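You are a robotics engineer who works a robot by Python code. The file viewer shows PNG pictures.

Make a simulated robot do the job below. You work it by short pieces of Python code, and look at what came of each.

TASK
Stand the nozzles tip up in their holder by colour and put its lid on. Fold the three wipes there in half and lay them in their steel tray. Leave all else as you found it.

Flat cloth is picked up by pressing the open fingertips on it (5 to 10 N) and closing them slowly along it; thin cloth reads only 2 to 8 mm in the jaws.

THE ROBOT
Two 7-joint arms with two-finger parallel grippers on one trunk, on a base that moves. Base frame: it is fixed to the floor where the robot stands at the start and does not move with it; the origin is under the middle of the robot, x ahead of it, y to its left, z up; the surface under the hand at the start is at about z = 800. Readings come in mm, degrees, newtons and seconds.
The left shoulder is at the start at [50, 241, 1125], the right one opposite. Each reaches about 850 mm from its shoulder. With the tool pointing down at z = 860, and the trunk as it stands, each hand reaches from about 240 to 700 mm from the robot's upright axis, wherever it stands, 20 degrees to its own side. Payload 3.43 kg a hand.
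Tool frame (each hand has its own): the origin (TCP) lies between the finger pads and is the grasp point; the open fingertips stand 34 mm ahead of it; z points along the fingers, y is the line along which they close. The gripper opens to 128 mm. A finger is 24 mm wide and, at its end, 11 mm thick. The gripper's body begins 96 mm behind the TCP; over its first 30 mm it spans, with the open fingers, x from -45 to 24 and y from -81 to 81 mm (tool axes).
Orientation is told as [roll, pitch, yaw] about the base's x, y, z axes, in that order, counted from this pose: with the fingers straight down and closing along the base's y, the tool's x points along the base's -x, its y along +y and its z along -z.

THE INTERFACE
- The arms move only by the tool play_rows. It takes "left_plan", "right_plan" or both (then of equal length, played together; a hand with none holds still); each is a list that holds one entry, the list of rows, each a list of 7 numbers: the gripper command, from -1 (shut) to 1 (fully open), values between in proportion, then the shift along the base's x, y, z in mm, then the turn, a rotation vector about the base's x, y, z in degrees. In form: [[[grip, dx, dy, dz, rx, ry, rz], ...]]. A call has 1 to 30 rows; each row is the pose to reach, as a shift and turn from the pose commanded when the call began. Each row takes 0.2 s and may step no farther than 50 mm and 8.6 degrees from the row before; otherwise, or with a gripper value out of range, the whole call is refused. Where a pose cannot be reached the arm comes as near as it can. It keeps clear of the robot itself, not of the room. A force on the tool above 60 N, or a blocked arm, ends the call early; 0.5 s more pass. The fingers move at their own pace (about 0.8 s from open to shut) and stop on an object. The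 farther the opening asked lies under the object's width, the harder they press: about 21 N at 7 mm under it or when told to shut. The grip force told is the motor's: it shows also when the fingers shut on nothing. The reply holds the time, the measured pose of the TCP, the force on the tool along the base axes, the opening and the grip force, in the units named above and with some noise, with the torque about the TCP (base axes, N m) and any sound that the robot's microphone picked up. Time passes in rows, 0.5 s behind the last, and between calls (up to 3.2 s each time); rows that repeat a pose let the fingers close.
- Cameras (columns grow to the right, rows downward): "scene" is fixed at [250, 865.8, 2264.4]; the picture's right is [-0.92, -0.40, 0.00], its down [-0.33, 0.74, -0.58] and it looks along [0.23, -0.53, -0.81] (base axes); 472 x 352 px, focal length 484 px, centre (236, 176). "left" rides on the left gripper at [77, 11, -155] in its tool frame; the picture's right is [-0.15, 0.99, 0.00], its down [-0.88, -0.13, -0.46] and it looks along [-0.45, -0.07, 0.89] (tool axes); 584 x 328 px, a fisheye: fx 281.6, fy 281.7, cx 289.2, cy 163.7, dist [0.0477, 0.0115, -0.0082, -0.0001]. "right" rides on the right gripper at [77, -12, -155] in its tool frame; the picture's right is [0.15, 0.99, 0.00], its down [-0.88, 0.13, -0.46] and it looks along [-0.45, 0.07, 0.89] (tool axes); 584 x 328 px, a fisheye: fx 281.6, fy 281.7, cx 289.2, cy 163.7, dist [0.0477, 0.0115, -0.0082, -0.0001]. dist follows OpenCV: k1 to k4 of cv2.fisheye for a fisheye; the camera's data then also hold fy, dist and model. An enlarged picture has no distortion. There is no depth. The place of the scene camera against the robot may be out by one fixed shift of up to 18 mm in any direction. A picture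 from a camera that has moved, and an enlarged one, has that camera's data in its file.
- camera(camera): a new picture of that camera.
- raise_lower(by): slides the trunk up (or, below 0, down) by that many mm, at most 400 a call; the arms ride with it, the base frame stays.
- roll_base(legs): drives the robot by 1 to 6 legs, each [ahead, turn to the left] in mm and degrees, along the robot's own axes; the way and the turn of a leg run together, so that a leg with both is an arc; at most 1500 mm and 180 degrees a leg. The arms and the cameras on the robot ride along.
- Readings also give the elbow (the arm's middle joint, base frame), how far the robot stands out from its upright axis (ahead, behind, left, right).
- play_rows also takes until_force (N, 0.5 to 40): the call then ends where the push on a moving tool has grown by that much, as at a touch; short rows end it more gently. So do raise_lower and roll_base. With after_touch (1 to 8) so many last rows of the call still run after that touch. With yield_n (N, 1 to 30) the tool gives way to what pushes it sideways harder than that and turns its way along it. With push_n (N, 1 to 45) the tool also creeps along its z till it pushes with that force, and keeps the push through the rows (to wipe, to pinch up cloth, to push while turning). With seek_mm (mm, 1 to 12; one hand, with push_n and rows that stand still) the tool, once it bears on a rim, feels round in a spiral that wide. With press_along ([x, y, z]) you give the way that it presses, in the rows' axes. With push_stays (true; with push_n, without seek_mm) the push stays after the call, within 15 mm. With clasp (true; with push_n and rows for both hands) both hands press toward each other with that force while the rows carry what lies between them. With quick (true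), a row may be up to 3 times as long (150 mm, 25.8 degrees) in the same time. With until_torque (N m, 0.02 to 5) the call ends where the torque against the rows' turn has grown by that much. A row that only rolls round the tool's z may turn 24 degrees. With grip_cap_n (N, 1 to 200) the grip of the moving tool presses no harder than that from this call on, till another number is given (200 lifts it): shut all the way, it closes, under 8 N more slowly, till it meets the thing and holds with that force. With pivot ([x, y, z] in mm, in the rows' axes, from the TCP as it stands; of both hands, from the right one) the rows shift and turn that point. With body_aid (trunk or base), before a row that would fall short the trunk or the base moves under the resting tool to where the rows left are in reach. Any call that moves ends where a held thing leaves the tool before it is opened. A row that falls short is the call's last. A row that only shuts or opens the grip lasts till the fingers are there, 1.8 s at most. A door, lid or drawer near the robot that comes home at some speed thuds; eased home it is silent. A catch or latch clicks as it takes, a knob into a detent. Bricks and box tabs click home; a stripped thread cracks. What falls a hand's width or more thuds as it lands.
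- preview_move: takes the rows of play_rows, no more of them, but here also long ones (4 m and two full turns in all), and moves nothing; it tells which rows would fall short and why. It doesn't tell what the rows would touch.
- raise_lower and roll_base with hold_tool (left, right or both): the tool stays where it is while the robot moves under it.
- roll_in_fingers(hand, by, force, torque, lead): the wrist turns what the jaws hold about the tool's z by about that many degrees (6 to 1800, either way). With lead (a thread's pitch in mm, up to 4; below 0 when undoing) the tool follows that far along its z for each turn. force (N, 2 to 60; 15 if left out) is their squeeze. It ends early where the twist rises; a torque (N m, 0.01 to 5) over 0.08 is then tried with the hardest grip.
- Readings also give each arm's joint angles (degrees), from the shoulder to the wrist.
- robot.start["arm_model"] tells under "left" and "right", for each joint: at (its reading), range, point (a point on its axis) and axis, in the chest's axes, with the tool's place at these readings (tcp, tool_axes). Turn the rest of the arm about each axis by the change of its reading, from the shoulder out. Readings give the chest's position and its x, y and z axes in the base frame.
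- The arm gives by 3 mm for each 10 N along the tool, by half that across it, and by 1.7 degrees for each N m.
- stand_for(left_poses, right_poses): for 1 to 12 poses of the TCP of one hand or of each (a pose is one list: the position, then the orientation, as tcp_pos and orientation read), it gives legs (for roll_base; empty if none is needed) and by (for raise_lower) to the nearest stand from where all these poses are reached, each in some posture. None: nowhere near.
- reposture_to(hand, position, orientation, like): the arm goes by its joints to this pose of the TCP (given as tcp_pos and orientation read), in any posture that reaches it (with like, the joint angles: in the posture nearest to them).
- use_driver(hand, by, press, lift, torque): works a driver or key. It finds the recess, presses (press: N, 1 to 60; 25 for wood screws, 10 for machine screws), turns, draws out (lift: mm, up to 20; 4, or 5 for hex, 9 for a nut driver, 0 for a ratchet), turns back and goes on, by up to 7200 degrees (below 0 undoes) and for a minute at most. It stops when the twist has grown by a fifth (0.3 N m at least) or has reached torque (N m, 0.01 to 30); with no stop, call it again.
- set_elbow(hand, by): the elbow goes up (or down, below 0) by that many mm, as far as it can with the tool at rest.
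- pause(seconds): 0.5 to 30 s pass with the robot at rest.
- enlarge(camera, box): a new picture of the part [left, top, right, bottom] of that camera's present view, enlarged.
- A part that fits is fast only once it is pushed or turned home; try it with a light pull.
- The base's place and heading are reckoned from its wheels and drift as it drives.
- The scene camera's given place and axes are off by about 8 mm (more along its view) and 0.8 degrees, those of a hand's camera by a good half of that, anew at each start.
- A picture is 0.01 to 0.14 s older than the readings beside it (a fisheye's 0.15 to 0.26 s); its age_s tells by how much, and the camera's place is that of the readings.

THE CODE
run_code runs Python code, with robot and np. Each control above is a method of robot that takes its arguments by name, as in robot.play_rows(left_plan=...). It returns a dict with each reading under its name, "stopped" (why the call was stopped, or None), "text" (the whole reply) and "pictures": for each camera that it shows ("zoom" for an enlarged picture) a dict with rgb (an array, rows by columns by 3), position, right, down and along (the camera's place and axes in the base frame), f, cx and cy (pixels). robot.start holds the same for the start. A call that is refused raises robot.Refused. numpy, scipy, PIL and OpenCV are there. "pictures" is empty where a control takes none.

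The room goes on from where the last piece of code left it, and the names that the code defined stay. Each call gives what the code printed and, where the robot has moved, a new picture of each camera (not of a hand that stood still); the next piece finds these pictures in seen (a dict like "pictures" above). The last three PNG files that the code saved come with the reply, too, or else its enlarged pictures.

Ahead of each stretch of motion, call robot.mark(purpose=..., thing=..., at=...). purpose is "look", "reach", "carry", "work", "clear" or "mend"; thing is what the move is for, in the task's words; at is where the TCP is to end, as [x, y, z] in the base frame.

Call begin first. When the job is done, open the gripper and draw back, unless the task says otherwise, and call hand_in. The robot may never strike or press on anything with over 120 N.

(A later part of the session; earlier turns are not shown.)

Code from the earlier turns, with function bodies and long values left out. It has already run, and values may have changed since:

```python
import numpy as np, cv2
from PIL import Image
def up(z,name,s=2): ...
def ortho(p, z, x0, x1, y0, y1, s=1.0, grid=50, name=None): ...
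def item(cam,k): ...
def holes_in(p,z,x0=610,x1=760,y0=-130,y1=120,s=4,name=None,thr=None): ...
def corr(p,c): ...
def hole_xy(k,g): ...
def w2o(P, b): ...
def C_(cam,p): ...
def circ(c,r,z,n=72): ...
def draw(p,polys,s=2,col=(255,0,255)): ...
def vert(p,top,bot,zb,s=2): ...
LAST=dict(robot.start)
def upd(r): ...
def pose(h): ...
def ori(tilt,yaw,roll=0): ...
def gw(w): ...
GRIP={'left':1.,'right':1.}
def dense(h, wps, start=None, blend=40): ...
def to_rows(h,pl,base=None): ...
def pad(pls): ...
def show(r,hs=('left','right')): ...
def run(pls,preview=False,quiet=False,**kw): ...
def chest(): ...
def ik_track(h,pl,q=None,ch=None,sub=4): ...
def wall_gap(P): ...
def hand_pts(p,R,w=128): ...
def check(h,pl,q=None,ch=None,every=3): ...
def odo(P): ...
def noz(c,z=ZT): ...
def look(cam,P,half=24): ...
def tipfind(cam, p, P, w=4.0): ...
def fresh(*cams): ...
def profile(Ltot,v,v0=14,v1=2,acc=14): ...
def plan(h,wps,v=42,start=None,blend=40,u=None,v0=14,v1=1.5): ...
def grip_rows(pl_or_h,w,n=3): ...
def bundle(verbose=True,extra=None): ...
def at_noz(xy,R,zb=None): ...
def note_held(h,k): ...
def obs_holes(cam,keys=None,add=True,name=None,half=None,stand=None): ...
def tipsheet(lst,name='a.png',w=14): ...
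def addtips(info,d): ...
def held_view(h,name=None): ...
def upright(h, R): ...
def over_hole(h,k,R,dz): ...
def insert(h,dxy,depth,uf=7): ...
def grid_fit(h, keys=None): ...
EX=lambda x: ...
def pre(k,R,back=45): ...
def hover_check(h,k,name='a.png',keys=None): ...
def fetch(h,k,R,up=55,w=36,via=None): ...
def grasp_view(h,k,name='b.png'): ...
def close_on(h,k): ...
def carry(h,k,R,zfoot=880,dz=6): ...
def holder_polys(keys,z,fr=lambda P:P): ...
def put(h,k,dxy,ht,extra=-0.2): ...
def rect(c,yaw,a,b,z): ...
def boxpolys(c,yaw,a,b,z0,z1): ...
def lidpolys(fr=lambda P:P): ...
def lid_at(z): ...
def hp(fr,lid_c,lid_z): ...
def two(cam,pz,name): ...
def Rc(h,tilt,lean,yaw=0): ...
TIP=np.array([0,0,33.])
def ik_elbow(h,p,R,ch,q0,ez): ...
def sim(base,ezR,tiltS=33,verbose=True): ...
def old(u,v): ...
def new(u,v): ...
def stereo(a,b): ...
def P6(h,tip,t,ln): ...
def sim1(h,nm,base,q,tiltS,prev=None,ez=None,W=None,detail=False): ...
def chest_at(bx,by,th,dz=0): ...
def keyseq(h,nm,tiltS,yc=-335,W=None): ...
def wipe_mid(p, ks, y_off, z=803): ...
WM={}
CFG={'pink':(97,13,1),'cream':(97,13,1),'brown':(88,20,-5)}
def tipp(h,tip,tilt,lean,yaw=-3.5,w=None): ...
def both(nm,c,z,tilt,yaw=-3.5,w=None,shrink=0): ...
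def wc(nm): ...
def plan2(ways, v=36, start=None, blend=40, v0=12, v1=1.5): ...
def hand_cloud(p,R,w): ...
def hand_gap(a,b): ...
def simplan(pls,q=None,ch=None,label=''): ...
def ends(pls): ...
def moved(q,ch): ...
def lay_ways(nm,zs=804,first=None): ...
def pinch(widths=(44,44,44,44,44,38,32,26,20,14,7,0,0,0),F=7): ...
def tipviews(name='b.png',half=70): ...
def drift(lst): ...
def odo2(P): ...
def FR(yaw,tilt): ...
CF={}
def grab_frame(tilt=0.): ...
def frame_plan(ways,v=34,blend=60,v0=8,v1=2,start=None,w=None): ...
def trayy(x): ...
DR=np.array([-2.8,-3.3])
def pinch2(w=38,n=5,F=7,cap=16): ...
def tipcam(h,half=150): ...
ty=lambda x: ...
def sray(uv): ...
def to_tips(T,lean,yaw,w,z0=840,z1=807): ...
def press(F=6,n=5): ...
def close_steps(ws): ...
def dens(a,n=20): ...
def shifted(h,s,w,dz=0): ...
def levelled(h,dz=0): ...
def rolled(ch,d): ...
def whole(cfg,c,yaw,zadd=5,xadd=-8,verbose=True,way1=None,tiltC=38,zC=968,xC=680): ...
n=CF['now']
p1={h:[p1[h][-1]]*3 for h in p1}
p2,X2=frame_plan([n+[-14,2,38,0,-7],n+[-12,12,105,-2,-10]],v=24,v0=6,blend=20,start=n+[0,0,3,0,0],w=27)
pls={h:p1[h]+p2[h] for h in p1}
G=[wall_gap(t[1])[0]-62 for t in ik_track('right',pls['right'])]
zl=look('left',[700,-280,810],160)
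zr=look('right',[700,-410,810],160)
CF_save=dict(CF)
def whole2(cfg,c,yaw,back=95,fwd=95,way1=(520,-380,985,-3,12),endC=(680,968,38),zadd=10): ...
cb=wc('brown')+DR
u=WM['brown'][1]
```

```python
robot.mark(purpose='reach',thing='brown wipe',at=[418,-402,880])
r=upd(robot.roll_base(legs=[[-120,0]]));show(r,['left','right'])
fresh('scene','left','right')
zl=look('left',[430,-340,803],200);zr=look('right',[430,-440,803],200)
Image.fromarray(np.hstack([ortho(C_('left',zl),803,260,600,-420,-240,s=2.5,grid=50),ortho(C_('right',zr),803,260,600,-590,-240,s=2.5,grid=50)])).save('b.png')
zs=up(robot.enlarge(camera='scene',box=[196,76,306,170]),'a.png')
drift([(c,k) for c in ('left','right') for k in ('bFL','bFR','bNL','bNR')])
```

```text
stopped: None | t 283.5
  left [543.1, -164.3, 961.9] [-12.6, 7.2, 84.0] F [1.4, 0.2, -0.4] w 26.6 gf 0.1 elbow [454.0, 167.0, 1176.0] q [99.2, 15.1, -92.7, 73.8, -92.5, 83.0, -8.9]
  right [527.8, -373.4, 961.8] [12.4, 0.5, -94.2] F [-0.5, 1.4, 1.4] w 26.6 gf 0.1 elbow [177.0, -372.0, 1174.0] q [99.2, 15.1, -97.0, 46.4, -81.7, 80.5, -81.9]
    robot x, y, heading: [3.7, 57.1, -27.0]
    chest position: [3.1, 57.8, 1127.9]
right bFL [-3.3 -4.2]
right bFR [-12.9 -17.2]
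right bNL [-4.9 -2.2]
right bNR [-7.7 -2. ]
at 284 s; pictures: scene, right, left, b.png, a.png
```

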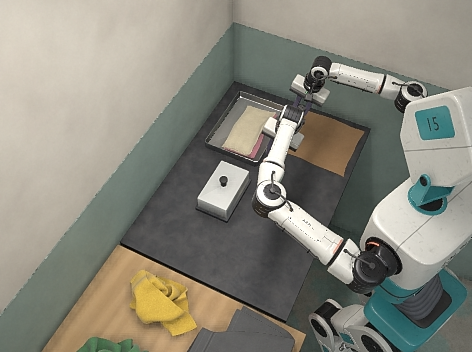

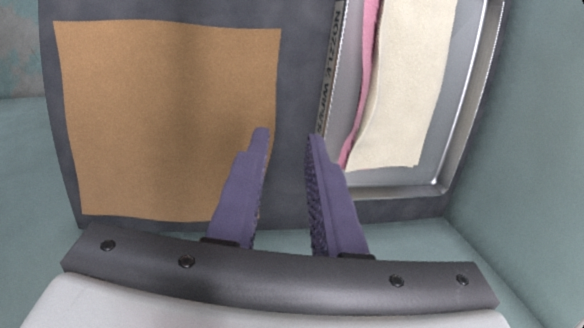

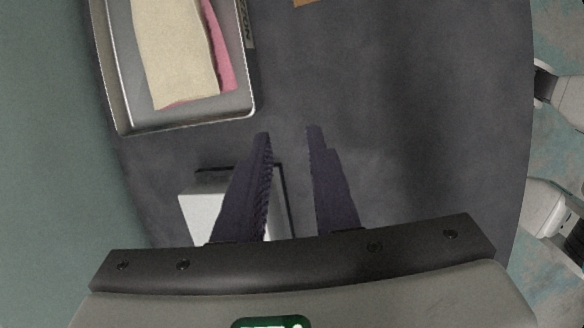

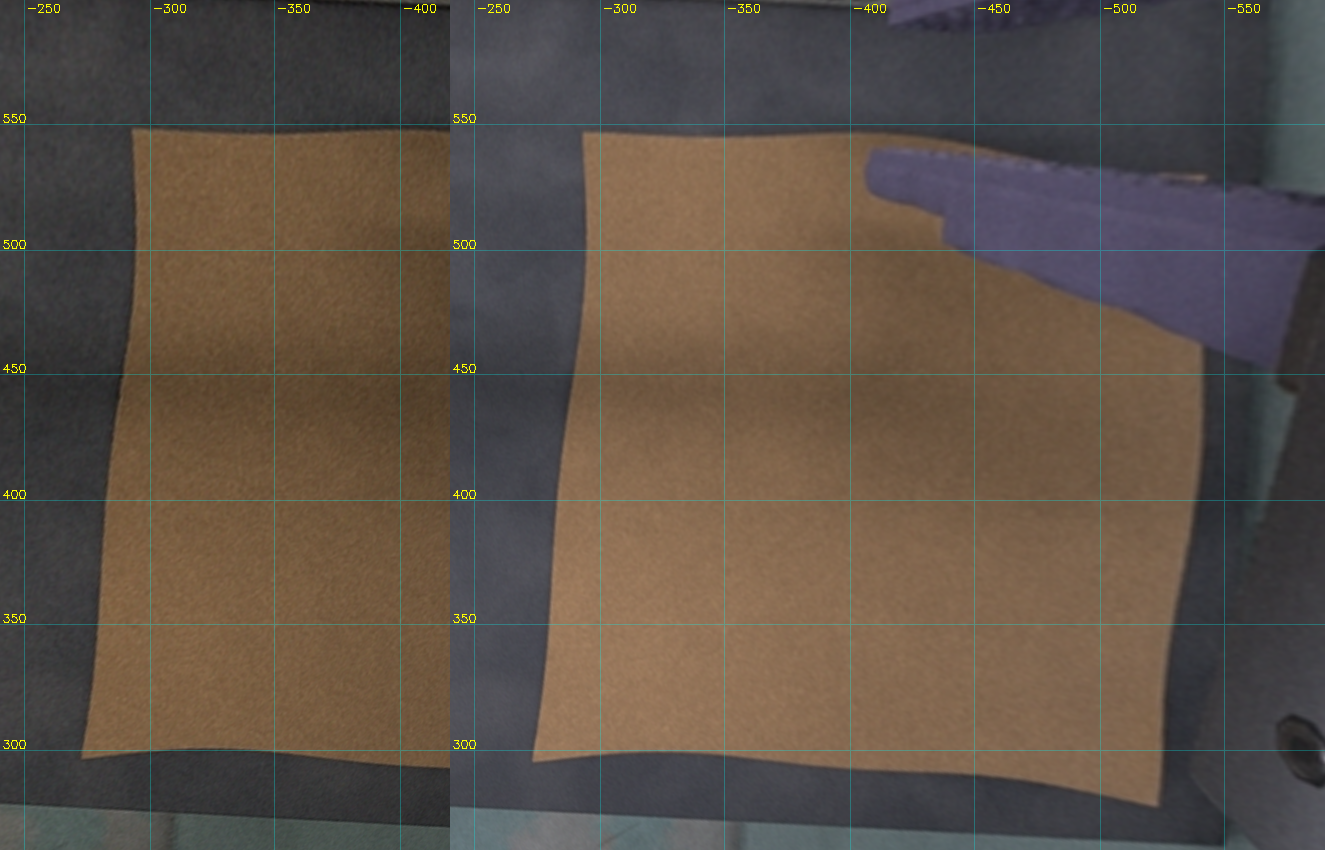

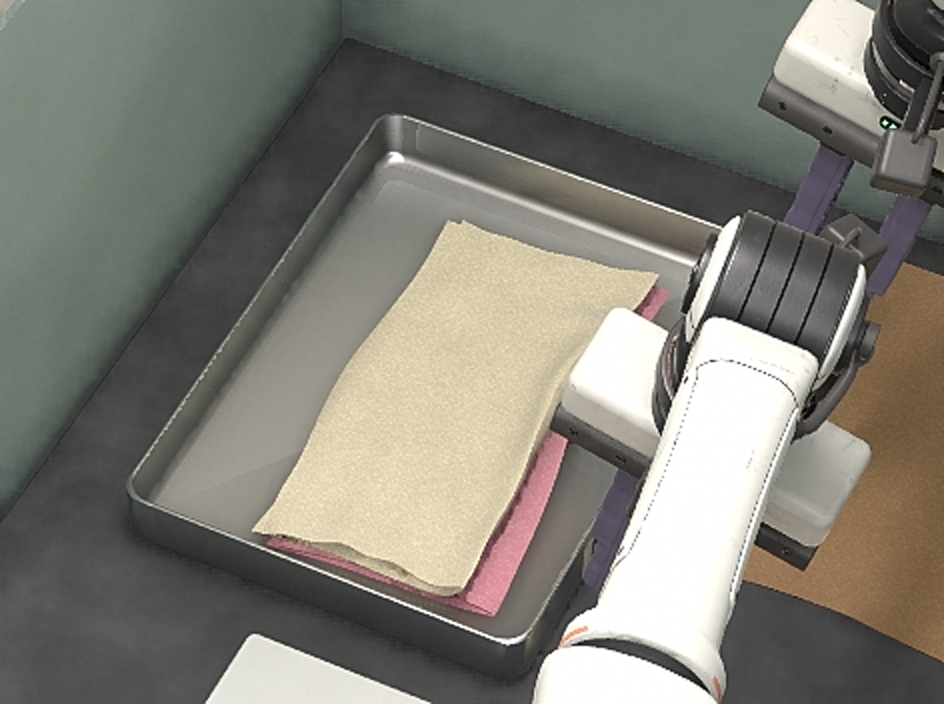

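```python
CFG['brown']=(98,13,-5);cc=np.array([414.7,-402])
hov=both('brown',cc,850,0,-4,44);low=both('brown',cc,807,0,-4,44)
pls=plan2([hov,low],v=34,blend=35,v0=10)
print(len(pls['left']));simplan(pls);pv=run(pls,preview=True)
G=[wall_gap(t[1])[0]-62 for t in ik_track('right',pls['right'])]
if 'every row' in pv['text'] and min(G)>25:
    robot.mark(purpose='reach',thing='brown wipe',at=[float(cc[0]),float(cc[1]),836])
    r=run(pls)
    if r['stopped'] is None:
        pls={h:[(*levelled(h,0),GRIP[h])]*5 for h in ('left','right')}
        r=run(pls,push_n=7,press_along=[0,0,-1],quiet=True)
        for h in pls: p,R=pose(h);print(h,'tip',p+R@TIP,'F',r[h+'_force'],'yz',R[2,1].round(4))
        robot.mark(purpose='work',thing='brown wipe',at=[float(cc[0]),float(cc[1]),836])
        if min(r['left_force'][2],r['right_force'][2])>4.5:
            r=close_steps([40,36,32,28,24,20])
fresh('scene','left','right');tipviews(half=90)
```

```text
11
 left 11 rows err 0.2 elbow gap 548 (row 10) end [ 397.   54. 1098.] hand gap 193 qmin [ 84.  -8. -93.  53. -92.  72.  -8.] qmax [ 99.  14. -91.  73. -90.  83.  -5.]
 right 11 rows err 0.2 elbow gap 47 (row 7) end [ 117. -433. 1128.] hand gap 21 qmin [  91.   16. -104.   47.  -86.   79.  -90.] qmax [ 99.  32. -97.  56. -82.  83. -82.]
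    hands apart 21
11 rows: every row is in reach
stopped: None | t 286.6
  left [421.8, -297.2, 839.0] [0.2, 12.9, 86.0] F [1.6, 1.6, -0.1] w 43.5 gf 0.1 elbow [396.0, 53.0, 1097.0] q [84.4, -8.5, -93.0, 52.2, -91.6, 72.0, -6.2]
  right [408.9, -497.5, 839.7] [-0.1, -5.1, -94.1] F [-0.2, 0.7, -0.1] w 43.8 gf 0.1 elbow [118.0, -433.0, 1126.0] q [90.5, 31.0, -103.2, 54.2, -87.2, 79.8, -89.6]
    left joints allow a turn about the tool's z of: [160.0, -180.0]
    right joints allow a turn about the tool's z of: [260.0, -80.0]
    robot x, y, heading: [3.2, 57.3, -27.0]
    chest position: [3.1, 57.8, 1127.9]
left tip [ 421.22 -304.56  804.76] F [3.0, 0.8, 7.6] yz 0.0017
right tip [ 408.59 -500.03  803.23] F [-0.2, -0.2, 7.7] yz 0.0
None 290.4 [(19.2, 2.8, [-0.8, -0.9, 6.3]), (19.8, 2.2, [-0.3, -0.1, 7.5])]
at 290 s; pictures: scene, right, left, b.png
```

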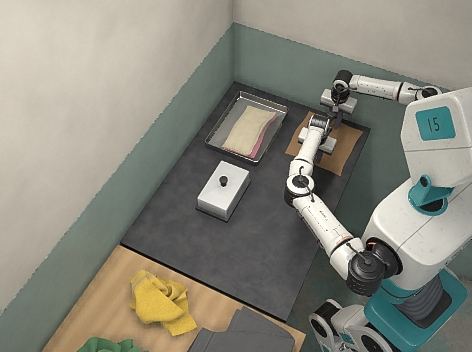

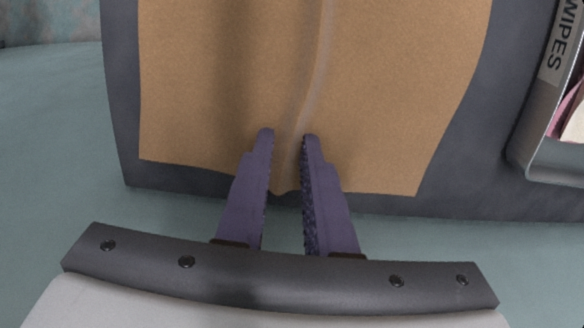

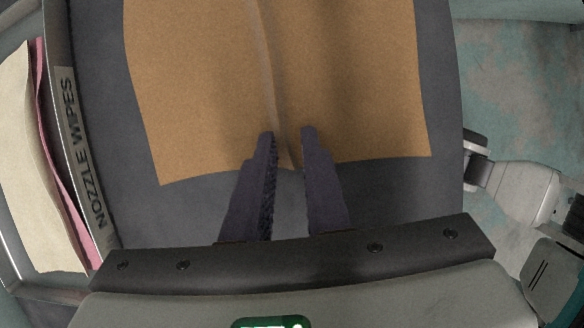

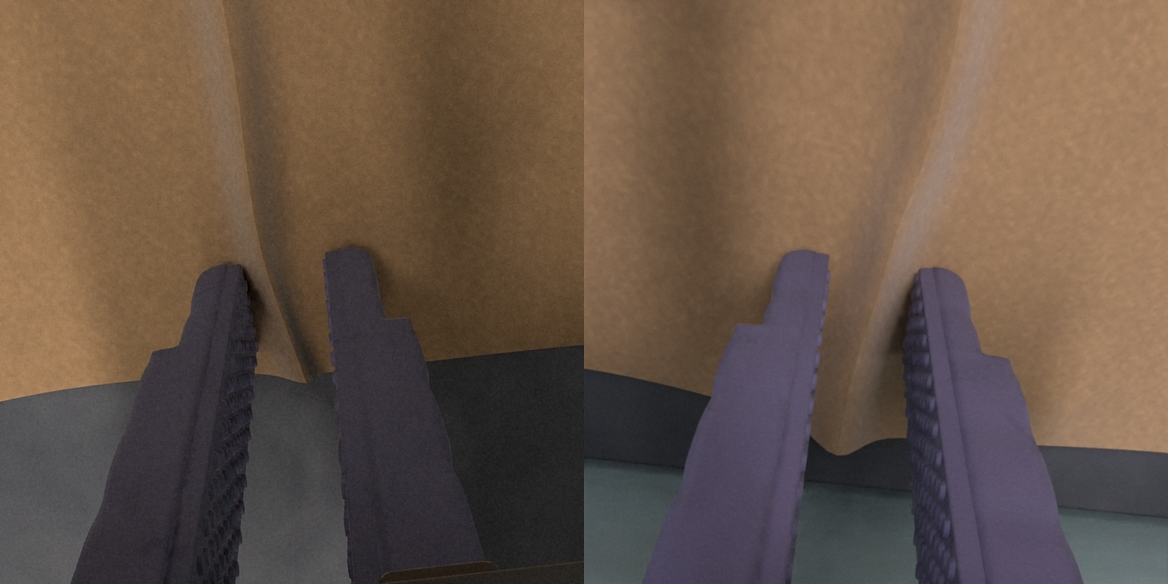

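```python
pls={h:[(pose(h)[0]+[0,0,dz],pose(h)[1],gw(w)) for dz,w in [(-0.1,16),(-0.2,12),(-0.3,8.5),(0,0),(0.3,0),(0.6,0)]] for h in ('left','right')}
r=run(pls)
if r['stopped']:
    pls={h:[(pose(h)[0]+[0,0,dz],pose(h)[1],gw(w)) for dz,w in [(-0.6,9),(-0.9,0),(-0.6,0),(-0.3,0)]] for h in ('left','right')}
    r=run(pls)
fresh('scene','left','right');tipviews(half=90)
zl=look('left',[420,-330,805],170);zr=look('right',[408,-480,805],170)
Image.fromarray(np.hstack([ortho(C_('left',zl),803,270,570,-410,-240,s=3,grid=50),ortho(C_('right',zr),803,270,570,-580,-410,s=3,grid=50)])).save('a.png')
for h in ('left','right'): print(h,pose(h)[0]+pose(h)[1]@TIP)
```

```text
stopped: None | t 297.4
  left [421.1, -297.0, 837.0] [-0.3, 13.2, 86.0] F [2.2, -0.3, 6.1] w 2.6 gf 17.1 elbow [397.0, 54.0, 1096.0] q [84.2, -8.4, -93.4, 52.7, -92.1, 71.5, -5.6]
  right [408.3, -497.0, 836.0] [0.3, -4.9, -94.0] F [-1.5, 1.1, 7.4] w 2.6 gf 8.9 elbow [117.0, -433.0, 1123.0] q [89.9, 31.2, -103.1, 54.3, -87.3, 79.1, -89.8]
    left joints allow a turn about the tool's z of: [160.0, -180.0]
    right joints allow a turn about the tool's z of: [260.0, -80.0]
    robot x, y, heading: [3.2, 57.3, -27.0]
    chest position: [2.2, 58.6, 1127.8]
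left [ 420.75 -304.53  804.87]
right [ 408.28 -499.82  803.12]
at 297 s; pictures: scene, right, left, b.png, a.png
```

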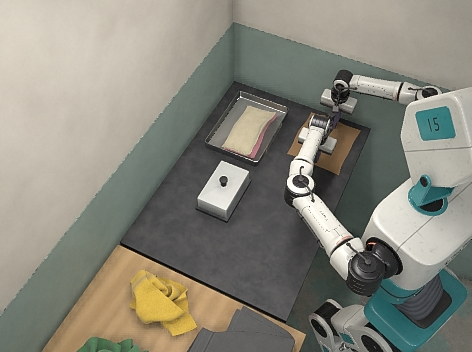

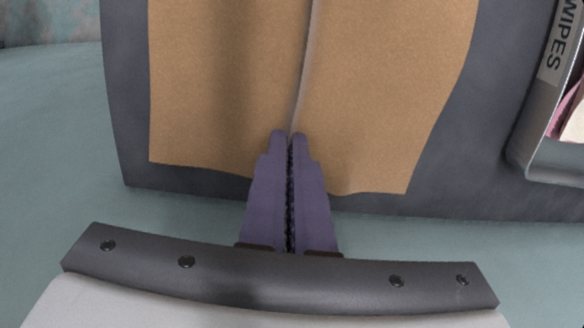

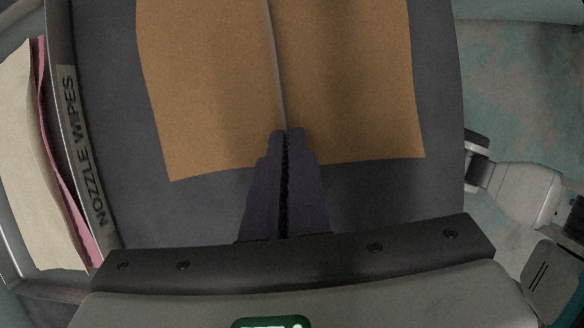

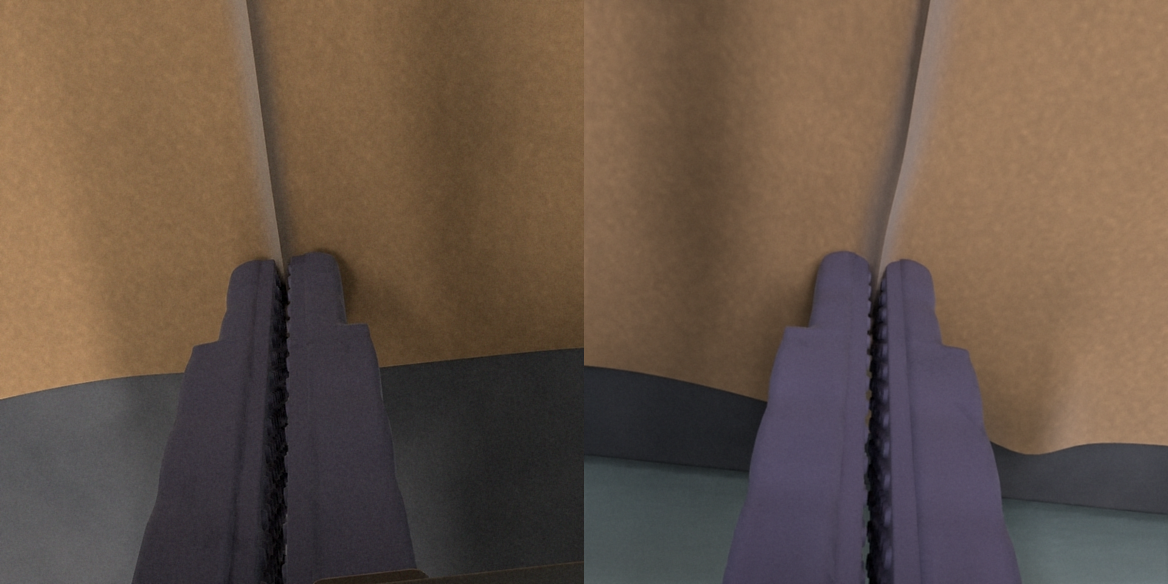

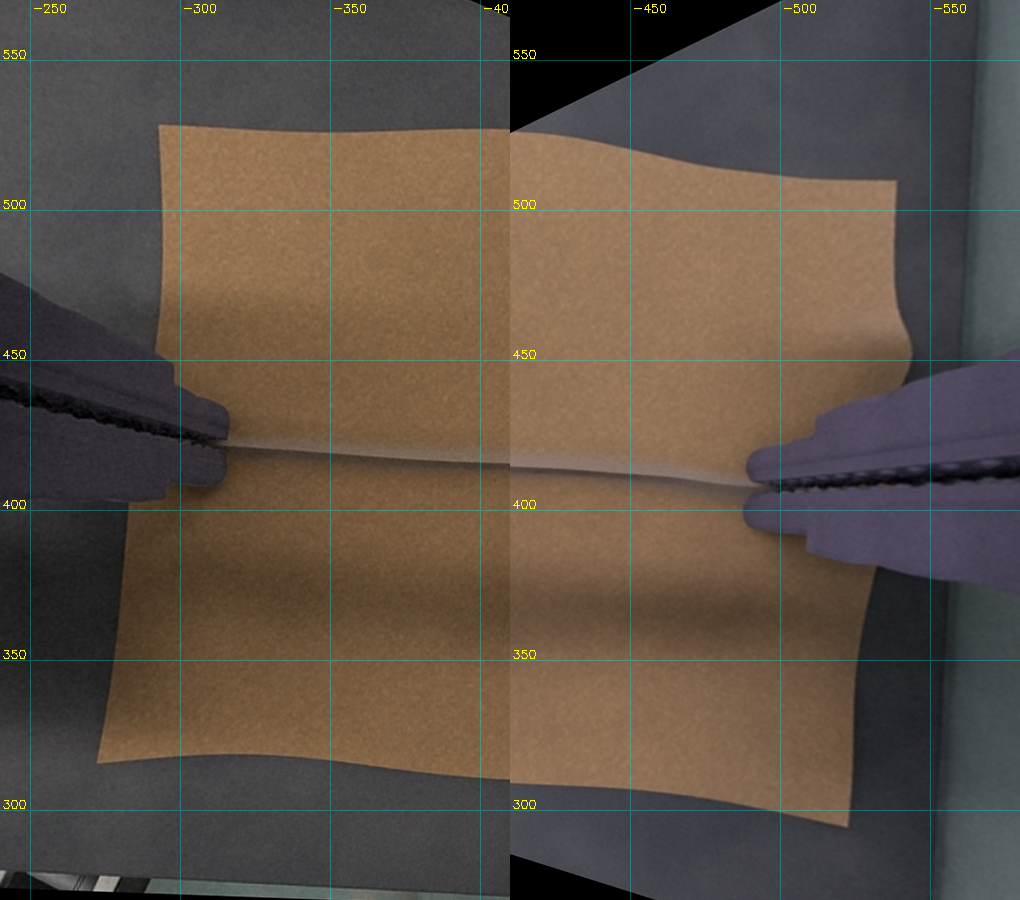

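```python
grab_frame();c=CF['now']
f=chest()[1][:,0]*120
pls,X=frame_plan([(c[0],c[1]+4,965,c[3],0),(510,-355,990,-3,12),(760-f[0],-337-f[1],972,-2.2,38)],v=26,v0=5,blend=40)
print(len(X));simplan(pls);pv=run(pls,preview=True)
G=[wall_gap(t[1])[0]-62 for t in ik_track('right',pls['right'])]
if 'every row' in pv['text'] and min(G)>25:
    robot.mark(purpose='carry',thing='brown wipe',at=[740,-337,998])
    r=run(pls);CF['now']=X[-1]
    if r['stopped'] is None and min(r['left_width'],r['right_width'])>2:
        r=upd(robot.roll_base(legs=[[120,0]]));show(r,['left','right'])
fresh('scene','left','right')
zs=up(robot.enlarge(camera='scene',box=[196,76,306,170]),'a.png')
zl=look('left',[720,-270,810],200);zr=look('right',[715,-420,810],200)
Image.fromarray(np.hstack([ortho(C_('left',zl),810,590,860,-350,-160,s=3,grid=50),ortho(C_('right',zr),810,590,860,-530,-340,s=3,grid=50)])).save('b.png')
Image.fromarray(np.hstack([zl['rgb'],zr['rgb']])).save('c.png')
```

```text
frame [ 414.51 -402.18  804.     -3.65    0.  ]
22
 left 22 rows err 0.2 elbow gap 549 (row 0) end [ 453.  180. 1190.] hand gap 194 qmin [  85.   -8. -100.   53. -114.   70.   -9.] qmax [103.  17. -85.  77. -85.  85.  -4.]
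 right 22 rows err 0.2 elbow gap 47 (row 2) end [ 185. -362. 1167.] hand gap 21 qmin [  90.   13. -103.   44.  -94.   55.  -91.] qmax [105.  32. -96.  56. -83.  94. -76.]
    hands apart 21
22 rows: every row is in reach
stopped: None | t 302.4
  left [637.2, -176.0, 993.9] [-38.9, 9.8, 79.3] F [0.1, -1.2, 1.4] w 2.6 gf 16.8 elbow [454.0, 179.0, 1188.0] q [102.0, 17.2, -99.7, 76.9, -114.7, 70.4, -4.1]
  right [629.2, -376.4, 993.2] [38.3, -3.7, -95.8] F [-1.6, 0.7, -0.1] w 2.6 gf 8.6 elbow [185.0, -364.0, 1163.0] q [96.8, 13.2, -94.4, 47.0, -95.9, 55.9, -75.3]
    left joints allow a turn about the tool's z of: [170.0, -200.0]
    right joints allow a turn about the tool's z of: [250.0, -90.0]
    robot x, y, heading: [3.2, 57.3, -27.0]
    chest position: [3.0, 57.8, 1127.8]
stopped: None | t 304.2
  left [743.5, -229.1, 994.7] [-38.9, 9.8, 79.5] F [1.2, -0.4, 2.2] w 2.6 gf 16.7 elbow [559.0, 126.0, 1188.0] q [102.1, 17.1, -99.7, 76.6, -114.6, 70.4, -4.2]
  right [736.2, -429.4, 993.7] [38.3, -3.8, -95.7] F [-1.4, 0.0, -0.1] w 2.6 gf 8.8 elbow [292.0, -416.9, 1163.0] q [96.8, 12.9, -94.3, 46.5, -95.8, 55.9, -75.6]
    robot x, y, heading: [108.4, 4.1, -26.8]
    chest position: [108.3, 3.8, 1127.8]
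at 306 s; pictures: scene, right, left, a.png, b.png, c.png
```

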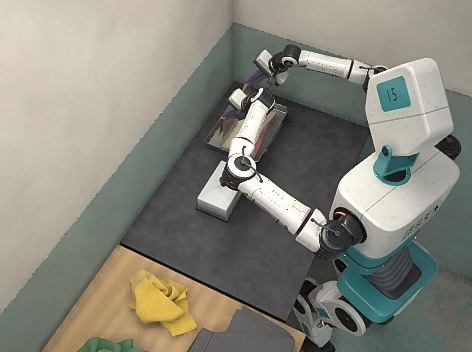

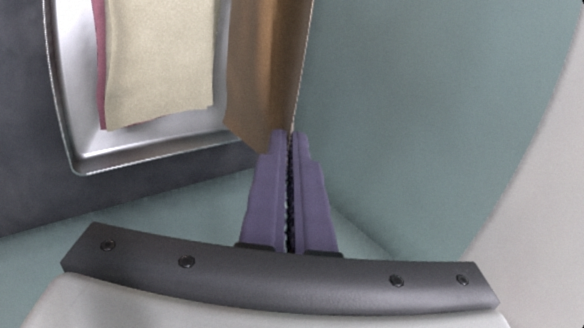

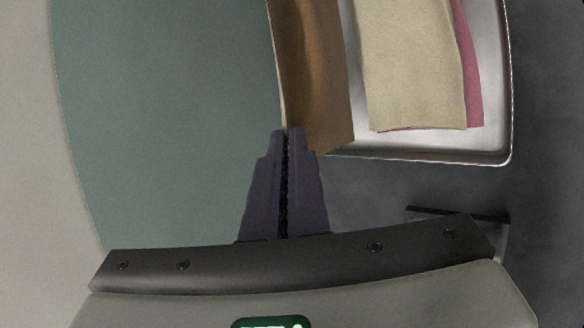

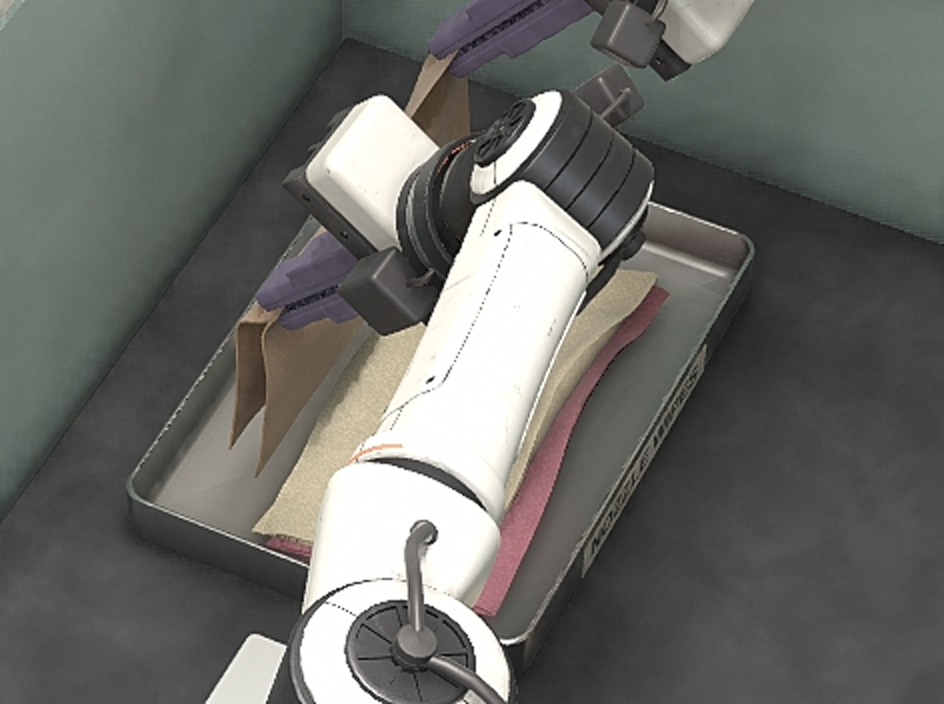

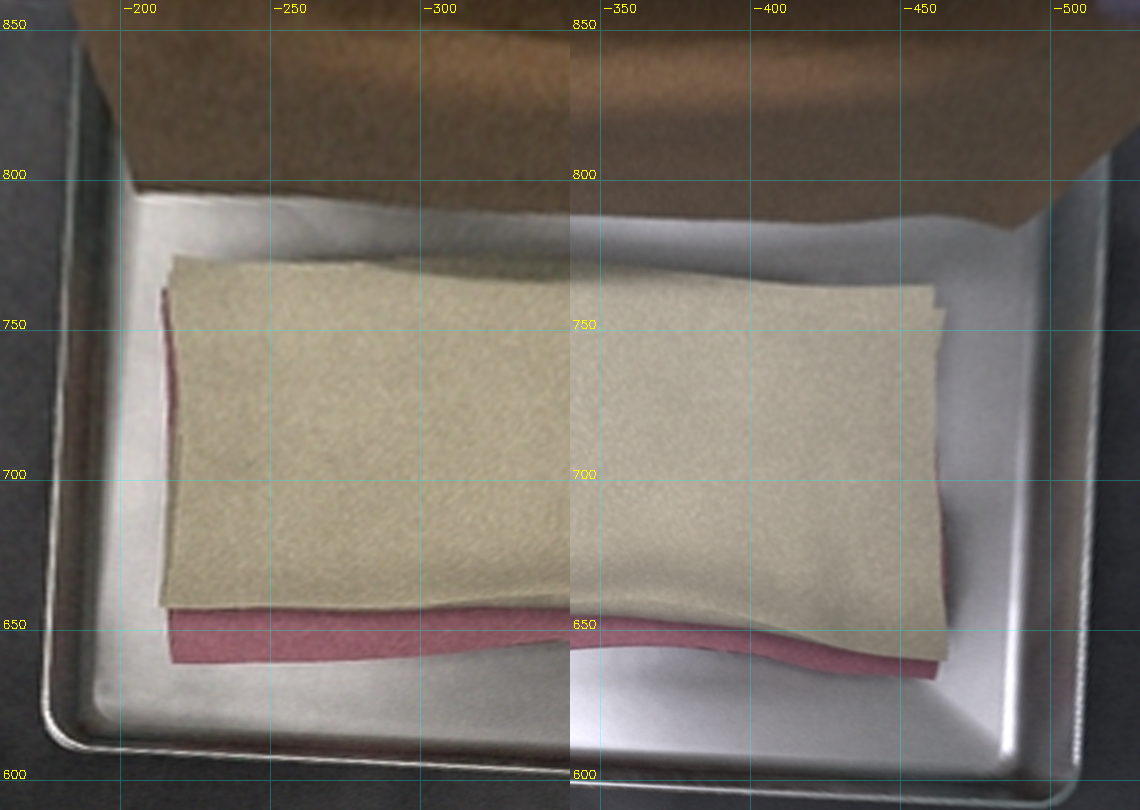

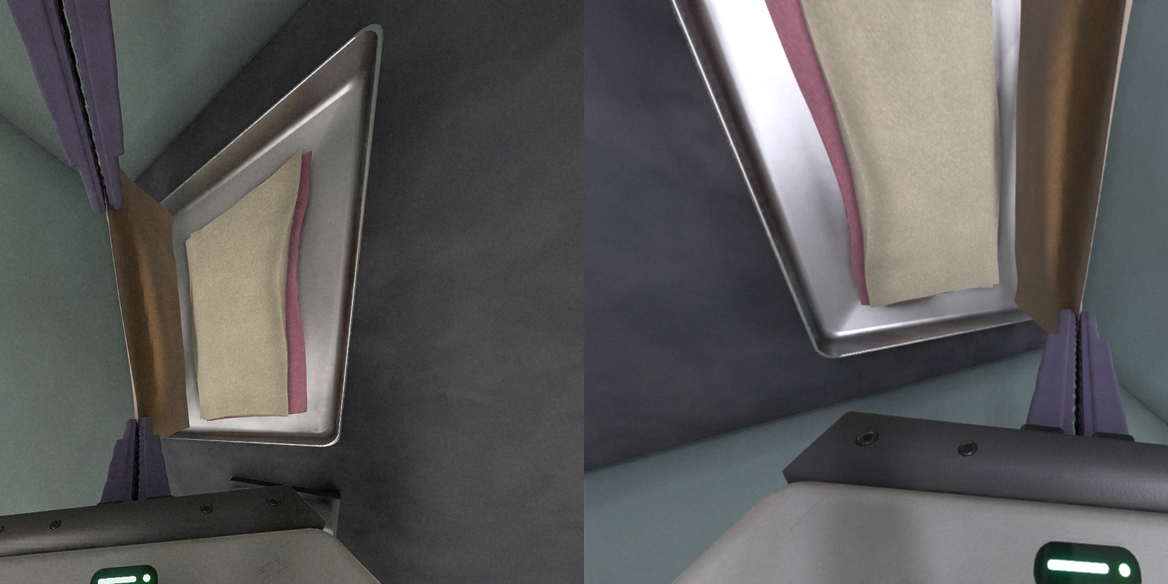

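```python
grab_frame(38)
W=[(762,-336,931,37),(742,-335.5,916,34),(659,-333,831,22)]
pls,X=frame_plan([(x,y,z,-2.2,t) for x,y,z,t in W],v=15,blend=15,v0=6,v1=2)
print(len(X));simplan(pls);pv=run(pls,preview=True)
G=[wall_gap(t[1])[0]-62 for t in ik_track('right',pls['right'])]
if 'every row' in pv['text'] and min(G)>22:
    robot.mark(purpose='carry',thing='brown wipe',at=[647,-333,862])
    r=run(pls);CF['now']=X[-1]
fresh('scene','left','right')
zs=up(robot.enlarge(camera='scene',box=[196,76,306,170]),'a.png')
zl=look('left',[700,-280,815],160);zr=look('right',[700,-410,815],160)
Image.fromarray(np.hstack([zl['rgb'],zr['rgb']])).save('c.png')
```

```text
frame [ 759.73 -335.16  968.63   -1.96   38.  ]
15
 left 15 rows err 0.2 elbow gap 625 (row 2) end [ 565.  125. 1129.] hand gap 273 qmin [  91.   17. -101.   76. -116.   68.   -4.] qmax [ 102.   18. -100.   84. -112.   70.    5.]
 right 15 rows err 0.2 elbow gap 34 (row 14) end [ 263. -454. 1126.] hand gap 102 qmin [  90.   12. -101.   45.  -97.   54.  -76.] qmax [ 96.  22. -95.  63. -96.  61. -68.]
    hands apart 19
15 rows: every row is in reach
stopped: None | t 310.1
  left [651.8, -227.6, 861.3] [-22.7, 11.8, 82.3] F [2.5, -2.2, 2.1] w 2.6 gf 16.9 elbow [566.0, 125.0, 1126.0] q [90.4, 17.5, -100.3, 84.2, -112.2, 68.2, 4.8]
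  right [642.9, -427.8, 860.6] [22.4, -4.7, -94.8] F [-0.6, 0.2, 1.1] w 2.6 gf 9.6 elbow [262.0, -455.0, 1125.0] q [90.1, 21.8, -100.5, 63.3, -97.9, 61.2, -67.9]
    left joints allow a turn about the tool's z of: [180.0, -200.0]
    right joints allow a turn about the tool's z of: [240.0, -100.0]
    robot x, y, heading: [108.8, 3.9, -26.8]
    chest position: [108.8, 3.5, 1127.8]
at 310 s; pictures: scene, right, left, a.png, c.png
```

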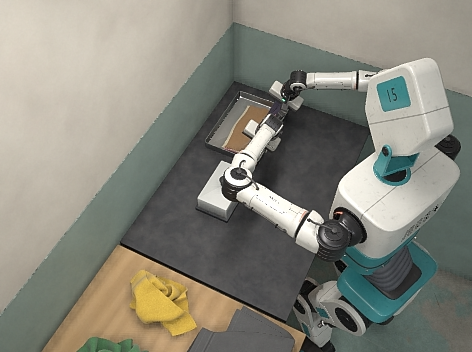

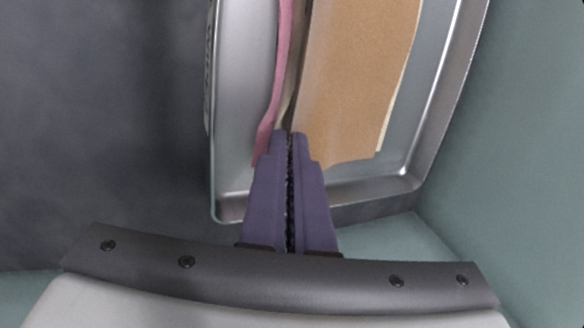

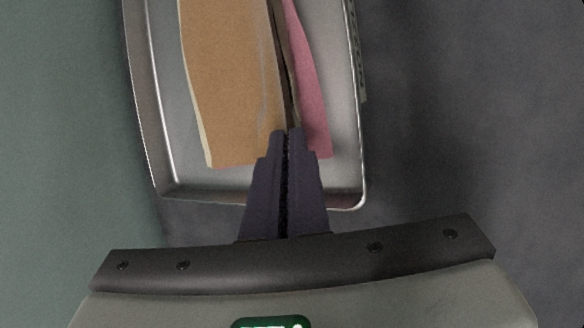

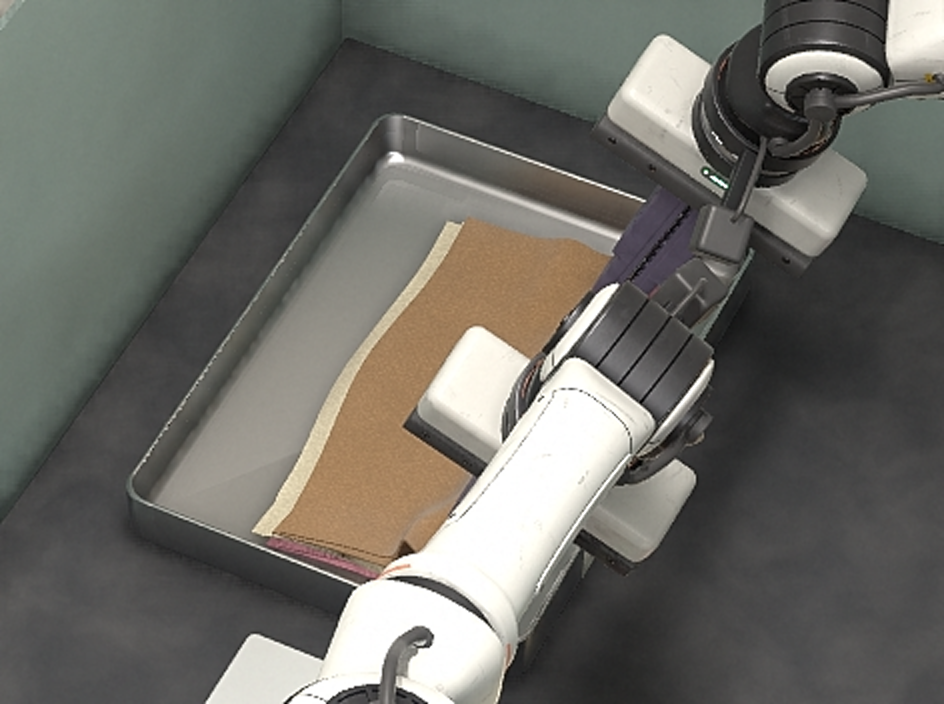

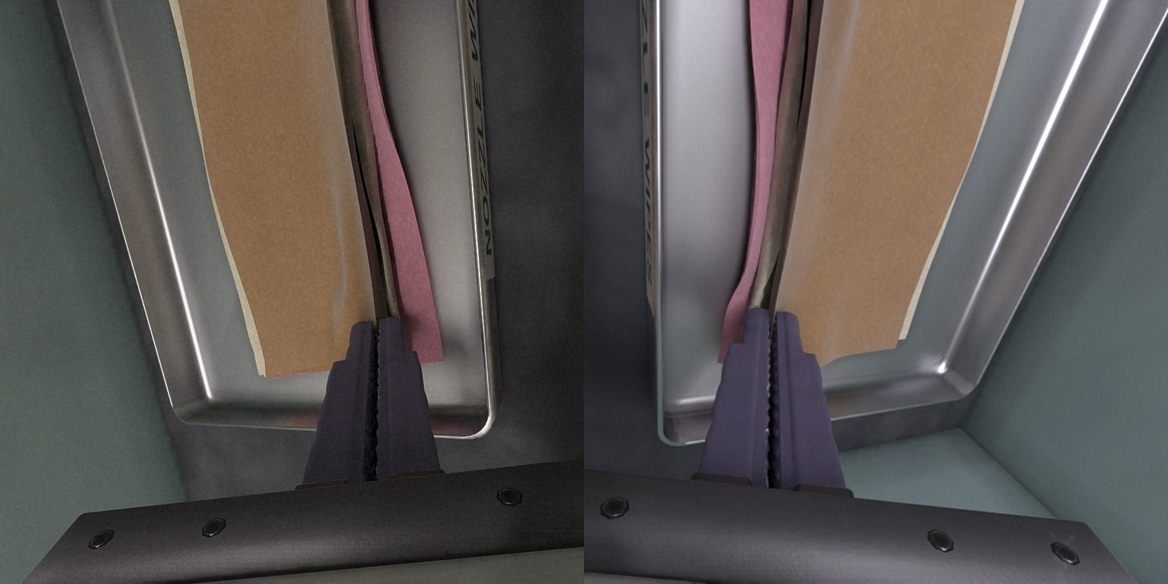

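```python
n=CF['now']
p1,X1=frame_plan([n+[-2,0,3,0,0]],v=1,v0=1,v1=1,w=27)
p1={h:[p1[h][-1]]*3 for h in p1}
p2,X2=frame_plan([n+[-20,2,34,0,-7],n+[-16,14,105,-2,-11]],v=24,v0=6,blend=20,start=n+[-2,0,3,0,0],w=27)
pls={h:p1[h]+p2[h] for h in p1}
print(len(pls['left']));simplan(pls)
G=[wall_gap(t[1])[0]-62 for t in ik_track('right',pls['right'])]
if min(G)>22:
    robot.mark(purpose='clear',thing='brown wipe',at=[637,-319,968])
    r=run(pls);CF['now']=X2[-1]
fresh('scene','left','right')
zs=up(robot.enlarge(camera='scene',box=[196,76,306,170]),'a.png')
zl=look('left',[700,-280,810],160);zr=look('right',[700,-410,810],160)
Image.fromarray(np.hstack([zl['rgb'],zr['rgb']])).save('c.png')
```

```text
12
 left 12 rows err 0.1 elbow gap 626 (row 0) end [ 566.  140. 1171.] hand gap 273 qmin [  91.   18. -100.   79. -112.   69.   -9.] qmax [ 98.  20. -90.  85. -92.  80.   5.]
 right 12 rows err 0.1 elbow gap 32 (row 0) end [ 287. -420. 1180.] hand gap 102 qmin [  91.   14. -100.   51.  -98.   62.  -75.] qmax [100.  22. -97.  64. -87.  83. -68.]
    hands apart 19
stopped: None | t 312.9
  left [644.5, -213.4, 967.9] [-11.8, 12.6, 82.8] F [2.3, 0.7, -1.1] w 26.6 gf 0.0 elbow [566.0, 140.0, 1169.0] q [98.0, 20.2, -90.0, 79.6, -92.6, 79.7, -8.7]
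  right [629.0, -412.8, 967.9] [11.4, -4.9, -95.6] F [-0.3, -0.1, 0.0] w 27.5 gf 0.1 elbow [286.0, -421.0, 1179.0] q [100.1, 14.2, -96.6, 51.6, -87.6, 83.2, -74.6]
    left joints allow a turn about the tool's z of: [160.0, -180.0]
    right joints allow a turn about the tool's z of: [250.0, -90.0]
    robot x, y, heading: [108.8, 3.9, -26.8]
    chest position: [108.9, 3.5, 1127.8]
at 313 s; pictures: scene, right, left, a.png, c.png
```

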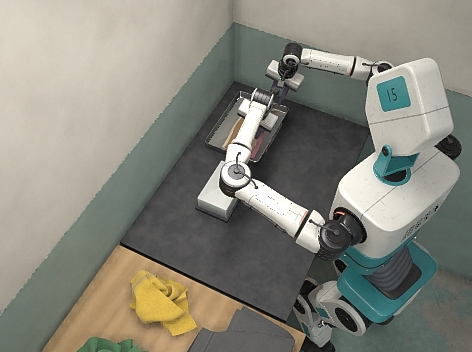

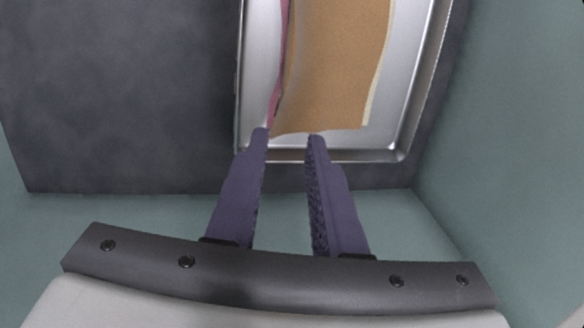

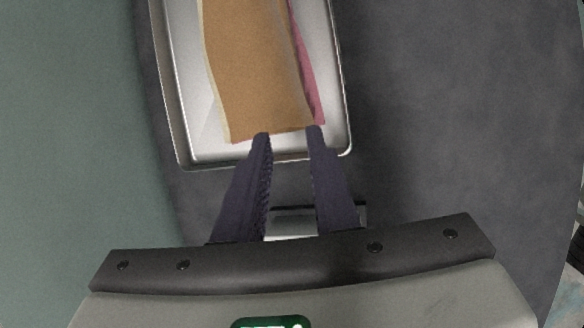

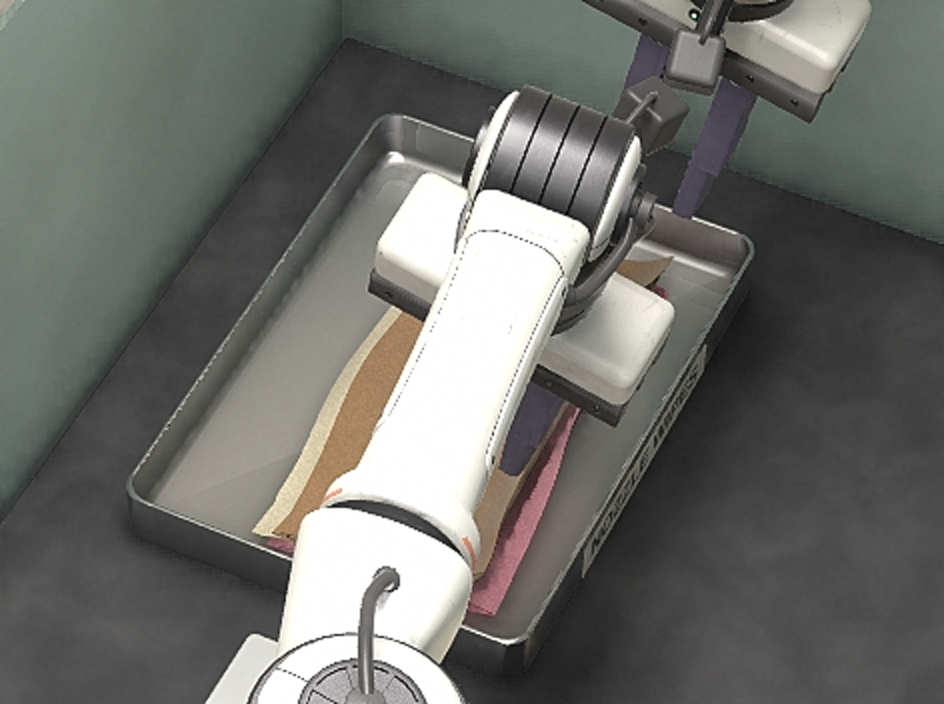

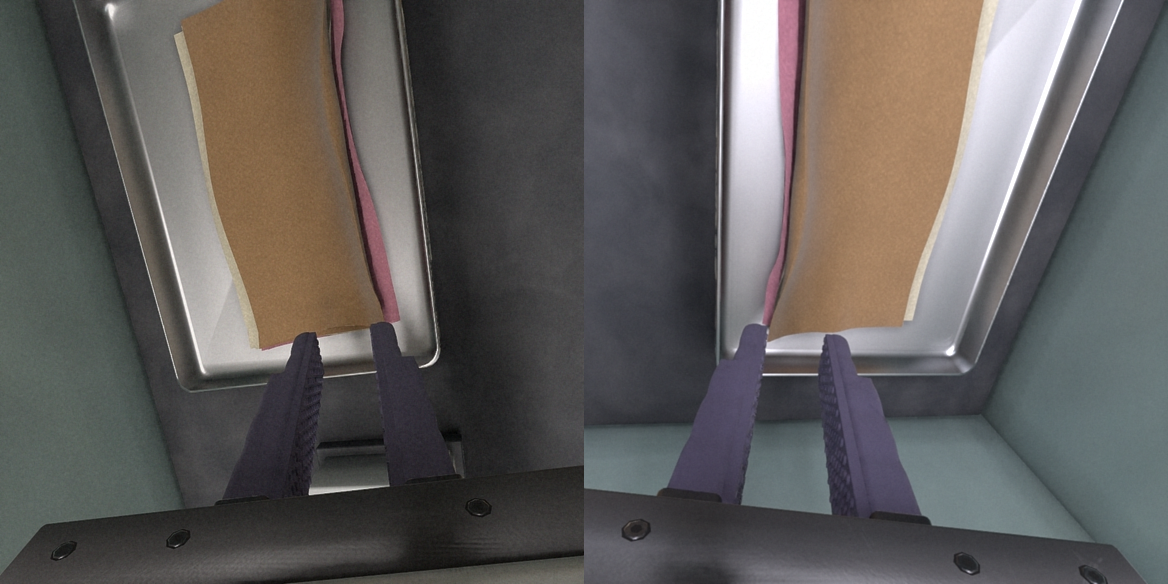

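```python
robot.mark(purpose='clear',thing='wipes',at=[440,-190,990])
r=upd(robot.roll_base(legs=[[-120,0]]));show(r,['left','right'])
fresh('scene','left','right')
zs=up(robot.enlarge(camera='scene',box=[196,76,306,170]),'a.png')
ways=[{'left':tipp('left',[440,20,960],0,8,-8,128),'right':tipp('right',[430,-290,960],0,-2,-8,128)}]
pls=plan2(ways,v=30,v0=10);print(len(pls['left']));simplan(pls)
```

```text
stopped: None | t 314.3
  left [538.3, -159.9, 968.3] [-11.5, 12.5, 82.9] F [0.9, 0.5, 0.7] w 26.6 gf 0.1 elbow [460.0, 193.0, 1169.0] q [98.0, 20.1, -89.9, 79.2, -92.3, 79.9, -9.0]
  right [523.2, -359.5, 968.1] [11.2, -4.8, -95.6] F [-0.7, 0.5, -0.4] w 27.5 gf 0.1 elbow [181.0, -366.0, 1179.0] q [100.1, 13.7, -96.5, 50.6, -87.4, 83.5, -75.1]
    robot x, y, heading: [0.6, 55.2, -27.2]
    chest position: [2.3, 57.3, 1127.8]
11
 left 11 rows err 0.2 elbow gap 697 (row 0) end [ 446.  353. 1174.] hand gap 342 qmin [ 98.  21. -90.  81. -92.  80.  -8.] qmax [102.  50. -85. 115. -76.  91.  -4.]
 right 11 rows err 0.1 elbow gap 92 (row 10) end [ 153. -391. 1201.] hand gap 165 qmin [100.  14. -96.  52. -87.  84. -74.] qmax [104.  20. -95.  73. -79.  96. -57.]
    hands apart 24
at 314 s; pictures: scene, right, left, a.png
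```

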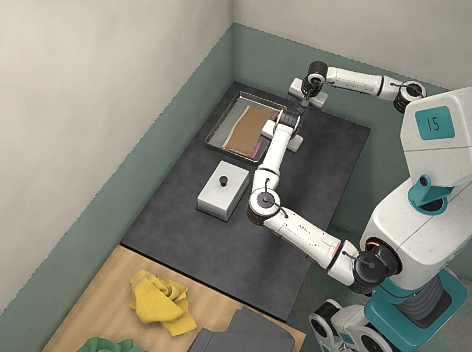

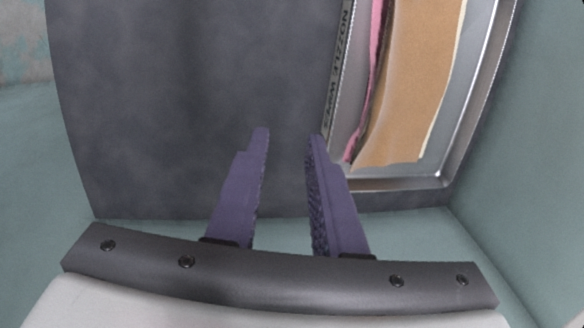

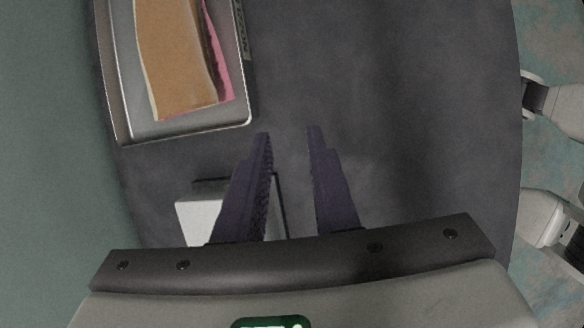

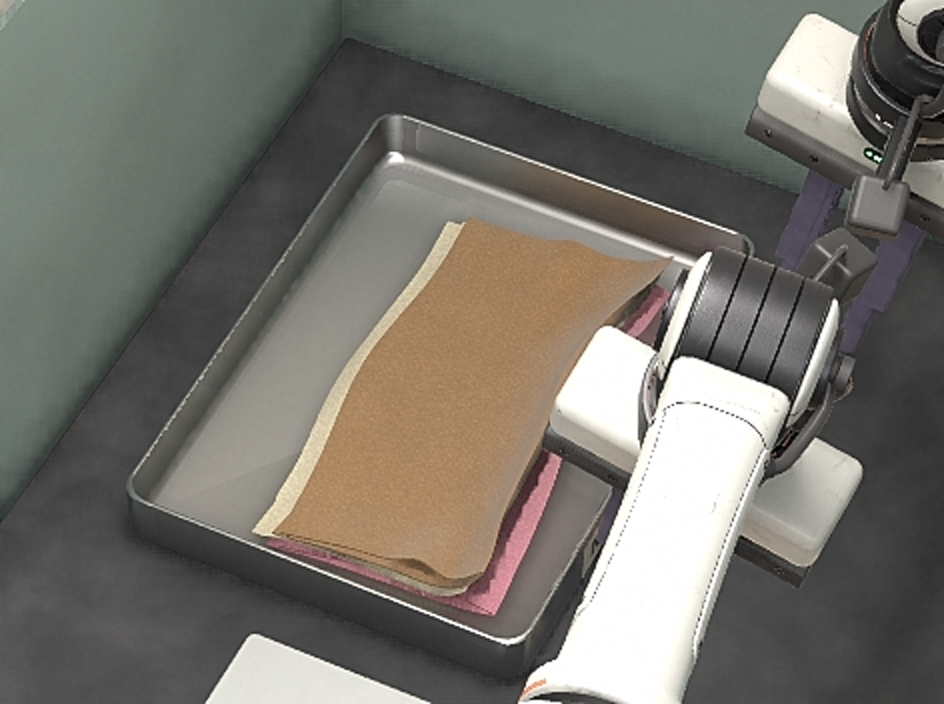

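```python
robot.mark(purpose='clear',thing='wipes',at=[430,-290,993])
r=run(pls)
fresh('scene','left','right')
zs=up(robot.enlarge(camera='scene',box=[215,85,295,165]),'a.png')
zs2=up(robot.enlarge(camera='scene',box=[180,145,270,235]),'b.png')
zr=look('right',[700,-345,815],170);zl=look('left',[675,-13,840],150)
Image.fromarray(np.hstack([zl['rgb'],zr['rgb']])).save('c.png')
```

```text
stopped: None | t 316.8
  left [440.4, 24.7, 992.3] [-0.1, 7.9, 82.1] F [2.1, -0.9, 0.9] w 128.0 gf 0.0 elbow [446.0, 352.0, 1170.0] q [100.8, 49.7, -83.8, 115.4, -77.0, 92.0, -3.7]
  right [429.5, -288.7, 992.7] [-0.1, -2.1, -97.9] F [0.3, -0.2, 0.3] w 127.7 gf 0.1 elbow [153.0, -391.0, 1199.0] q [104.2, 20.5, -94.1, 73.1, -79.2, 96.0, -56.7]
    left joints allow a turn about the tool's z of: [170.0, -180.0]
    right joints allow a turn about the tool's z of: [230.0, -110.0]
    robot x, y, heading: [0.1, 55.5, -27.2]
    chest position: [2.2, 57.3, 1127.8]
at 317 s; pictures: scene, right, left, a.png, b.png, c.png
```

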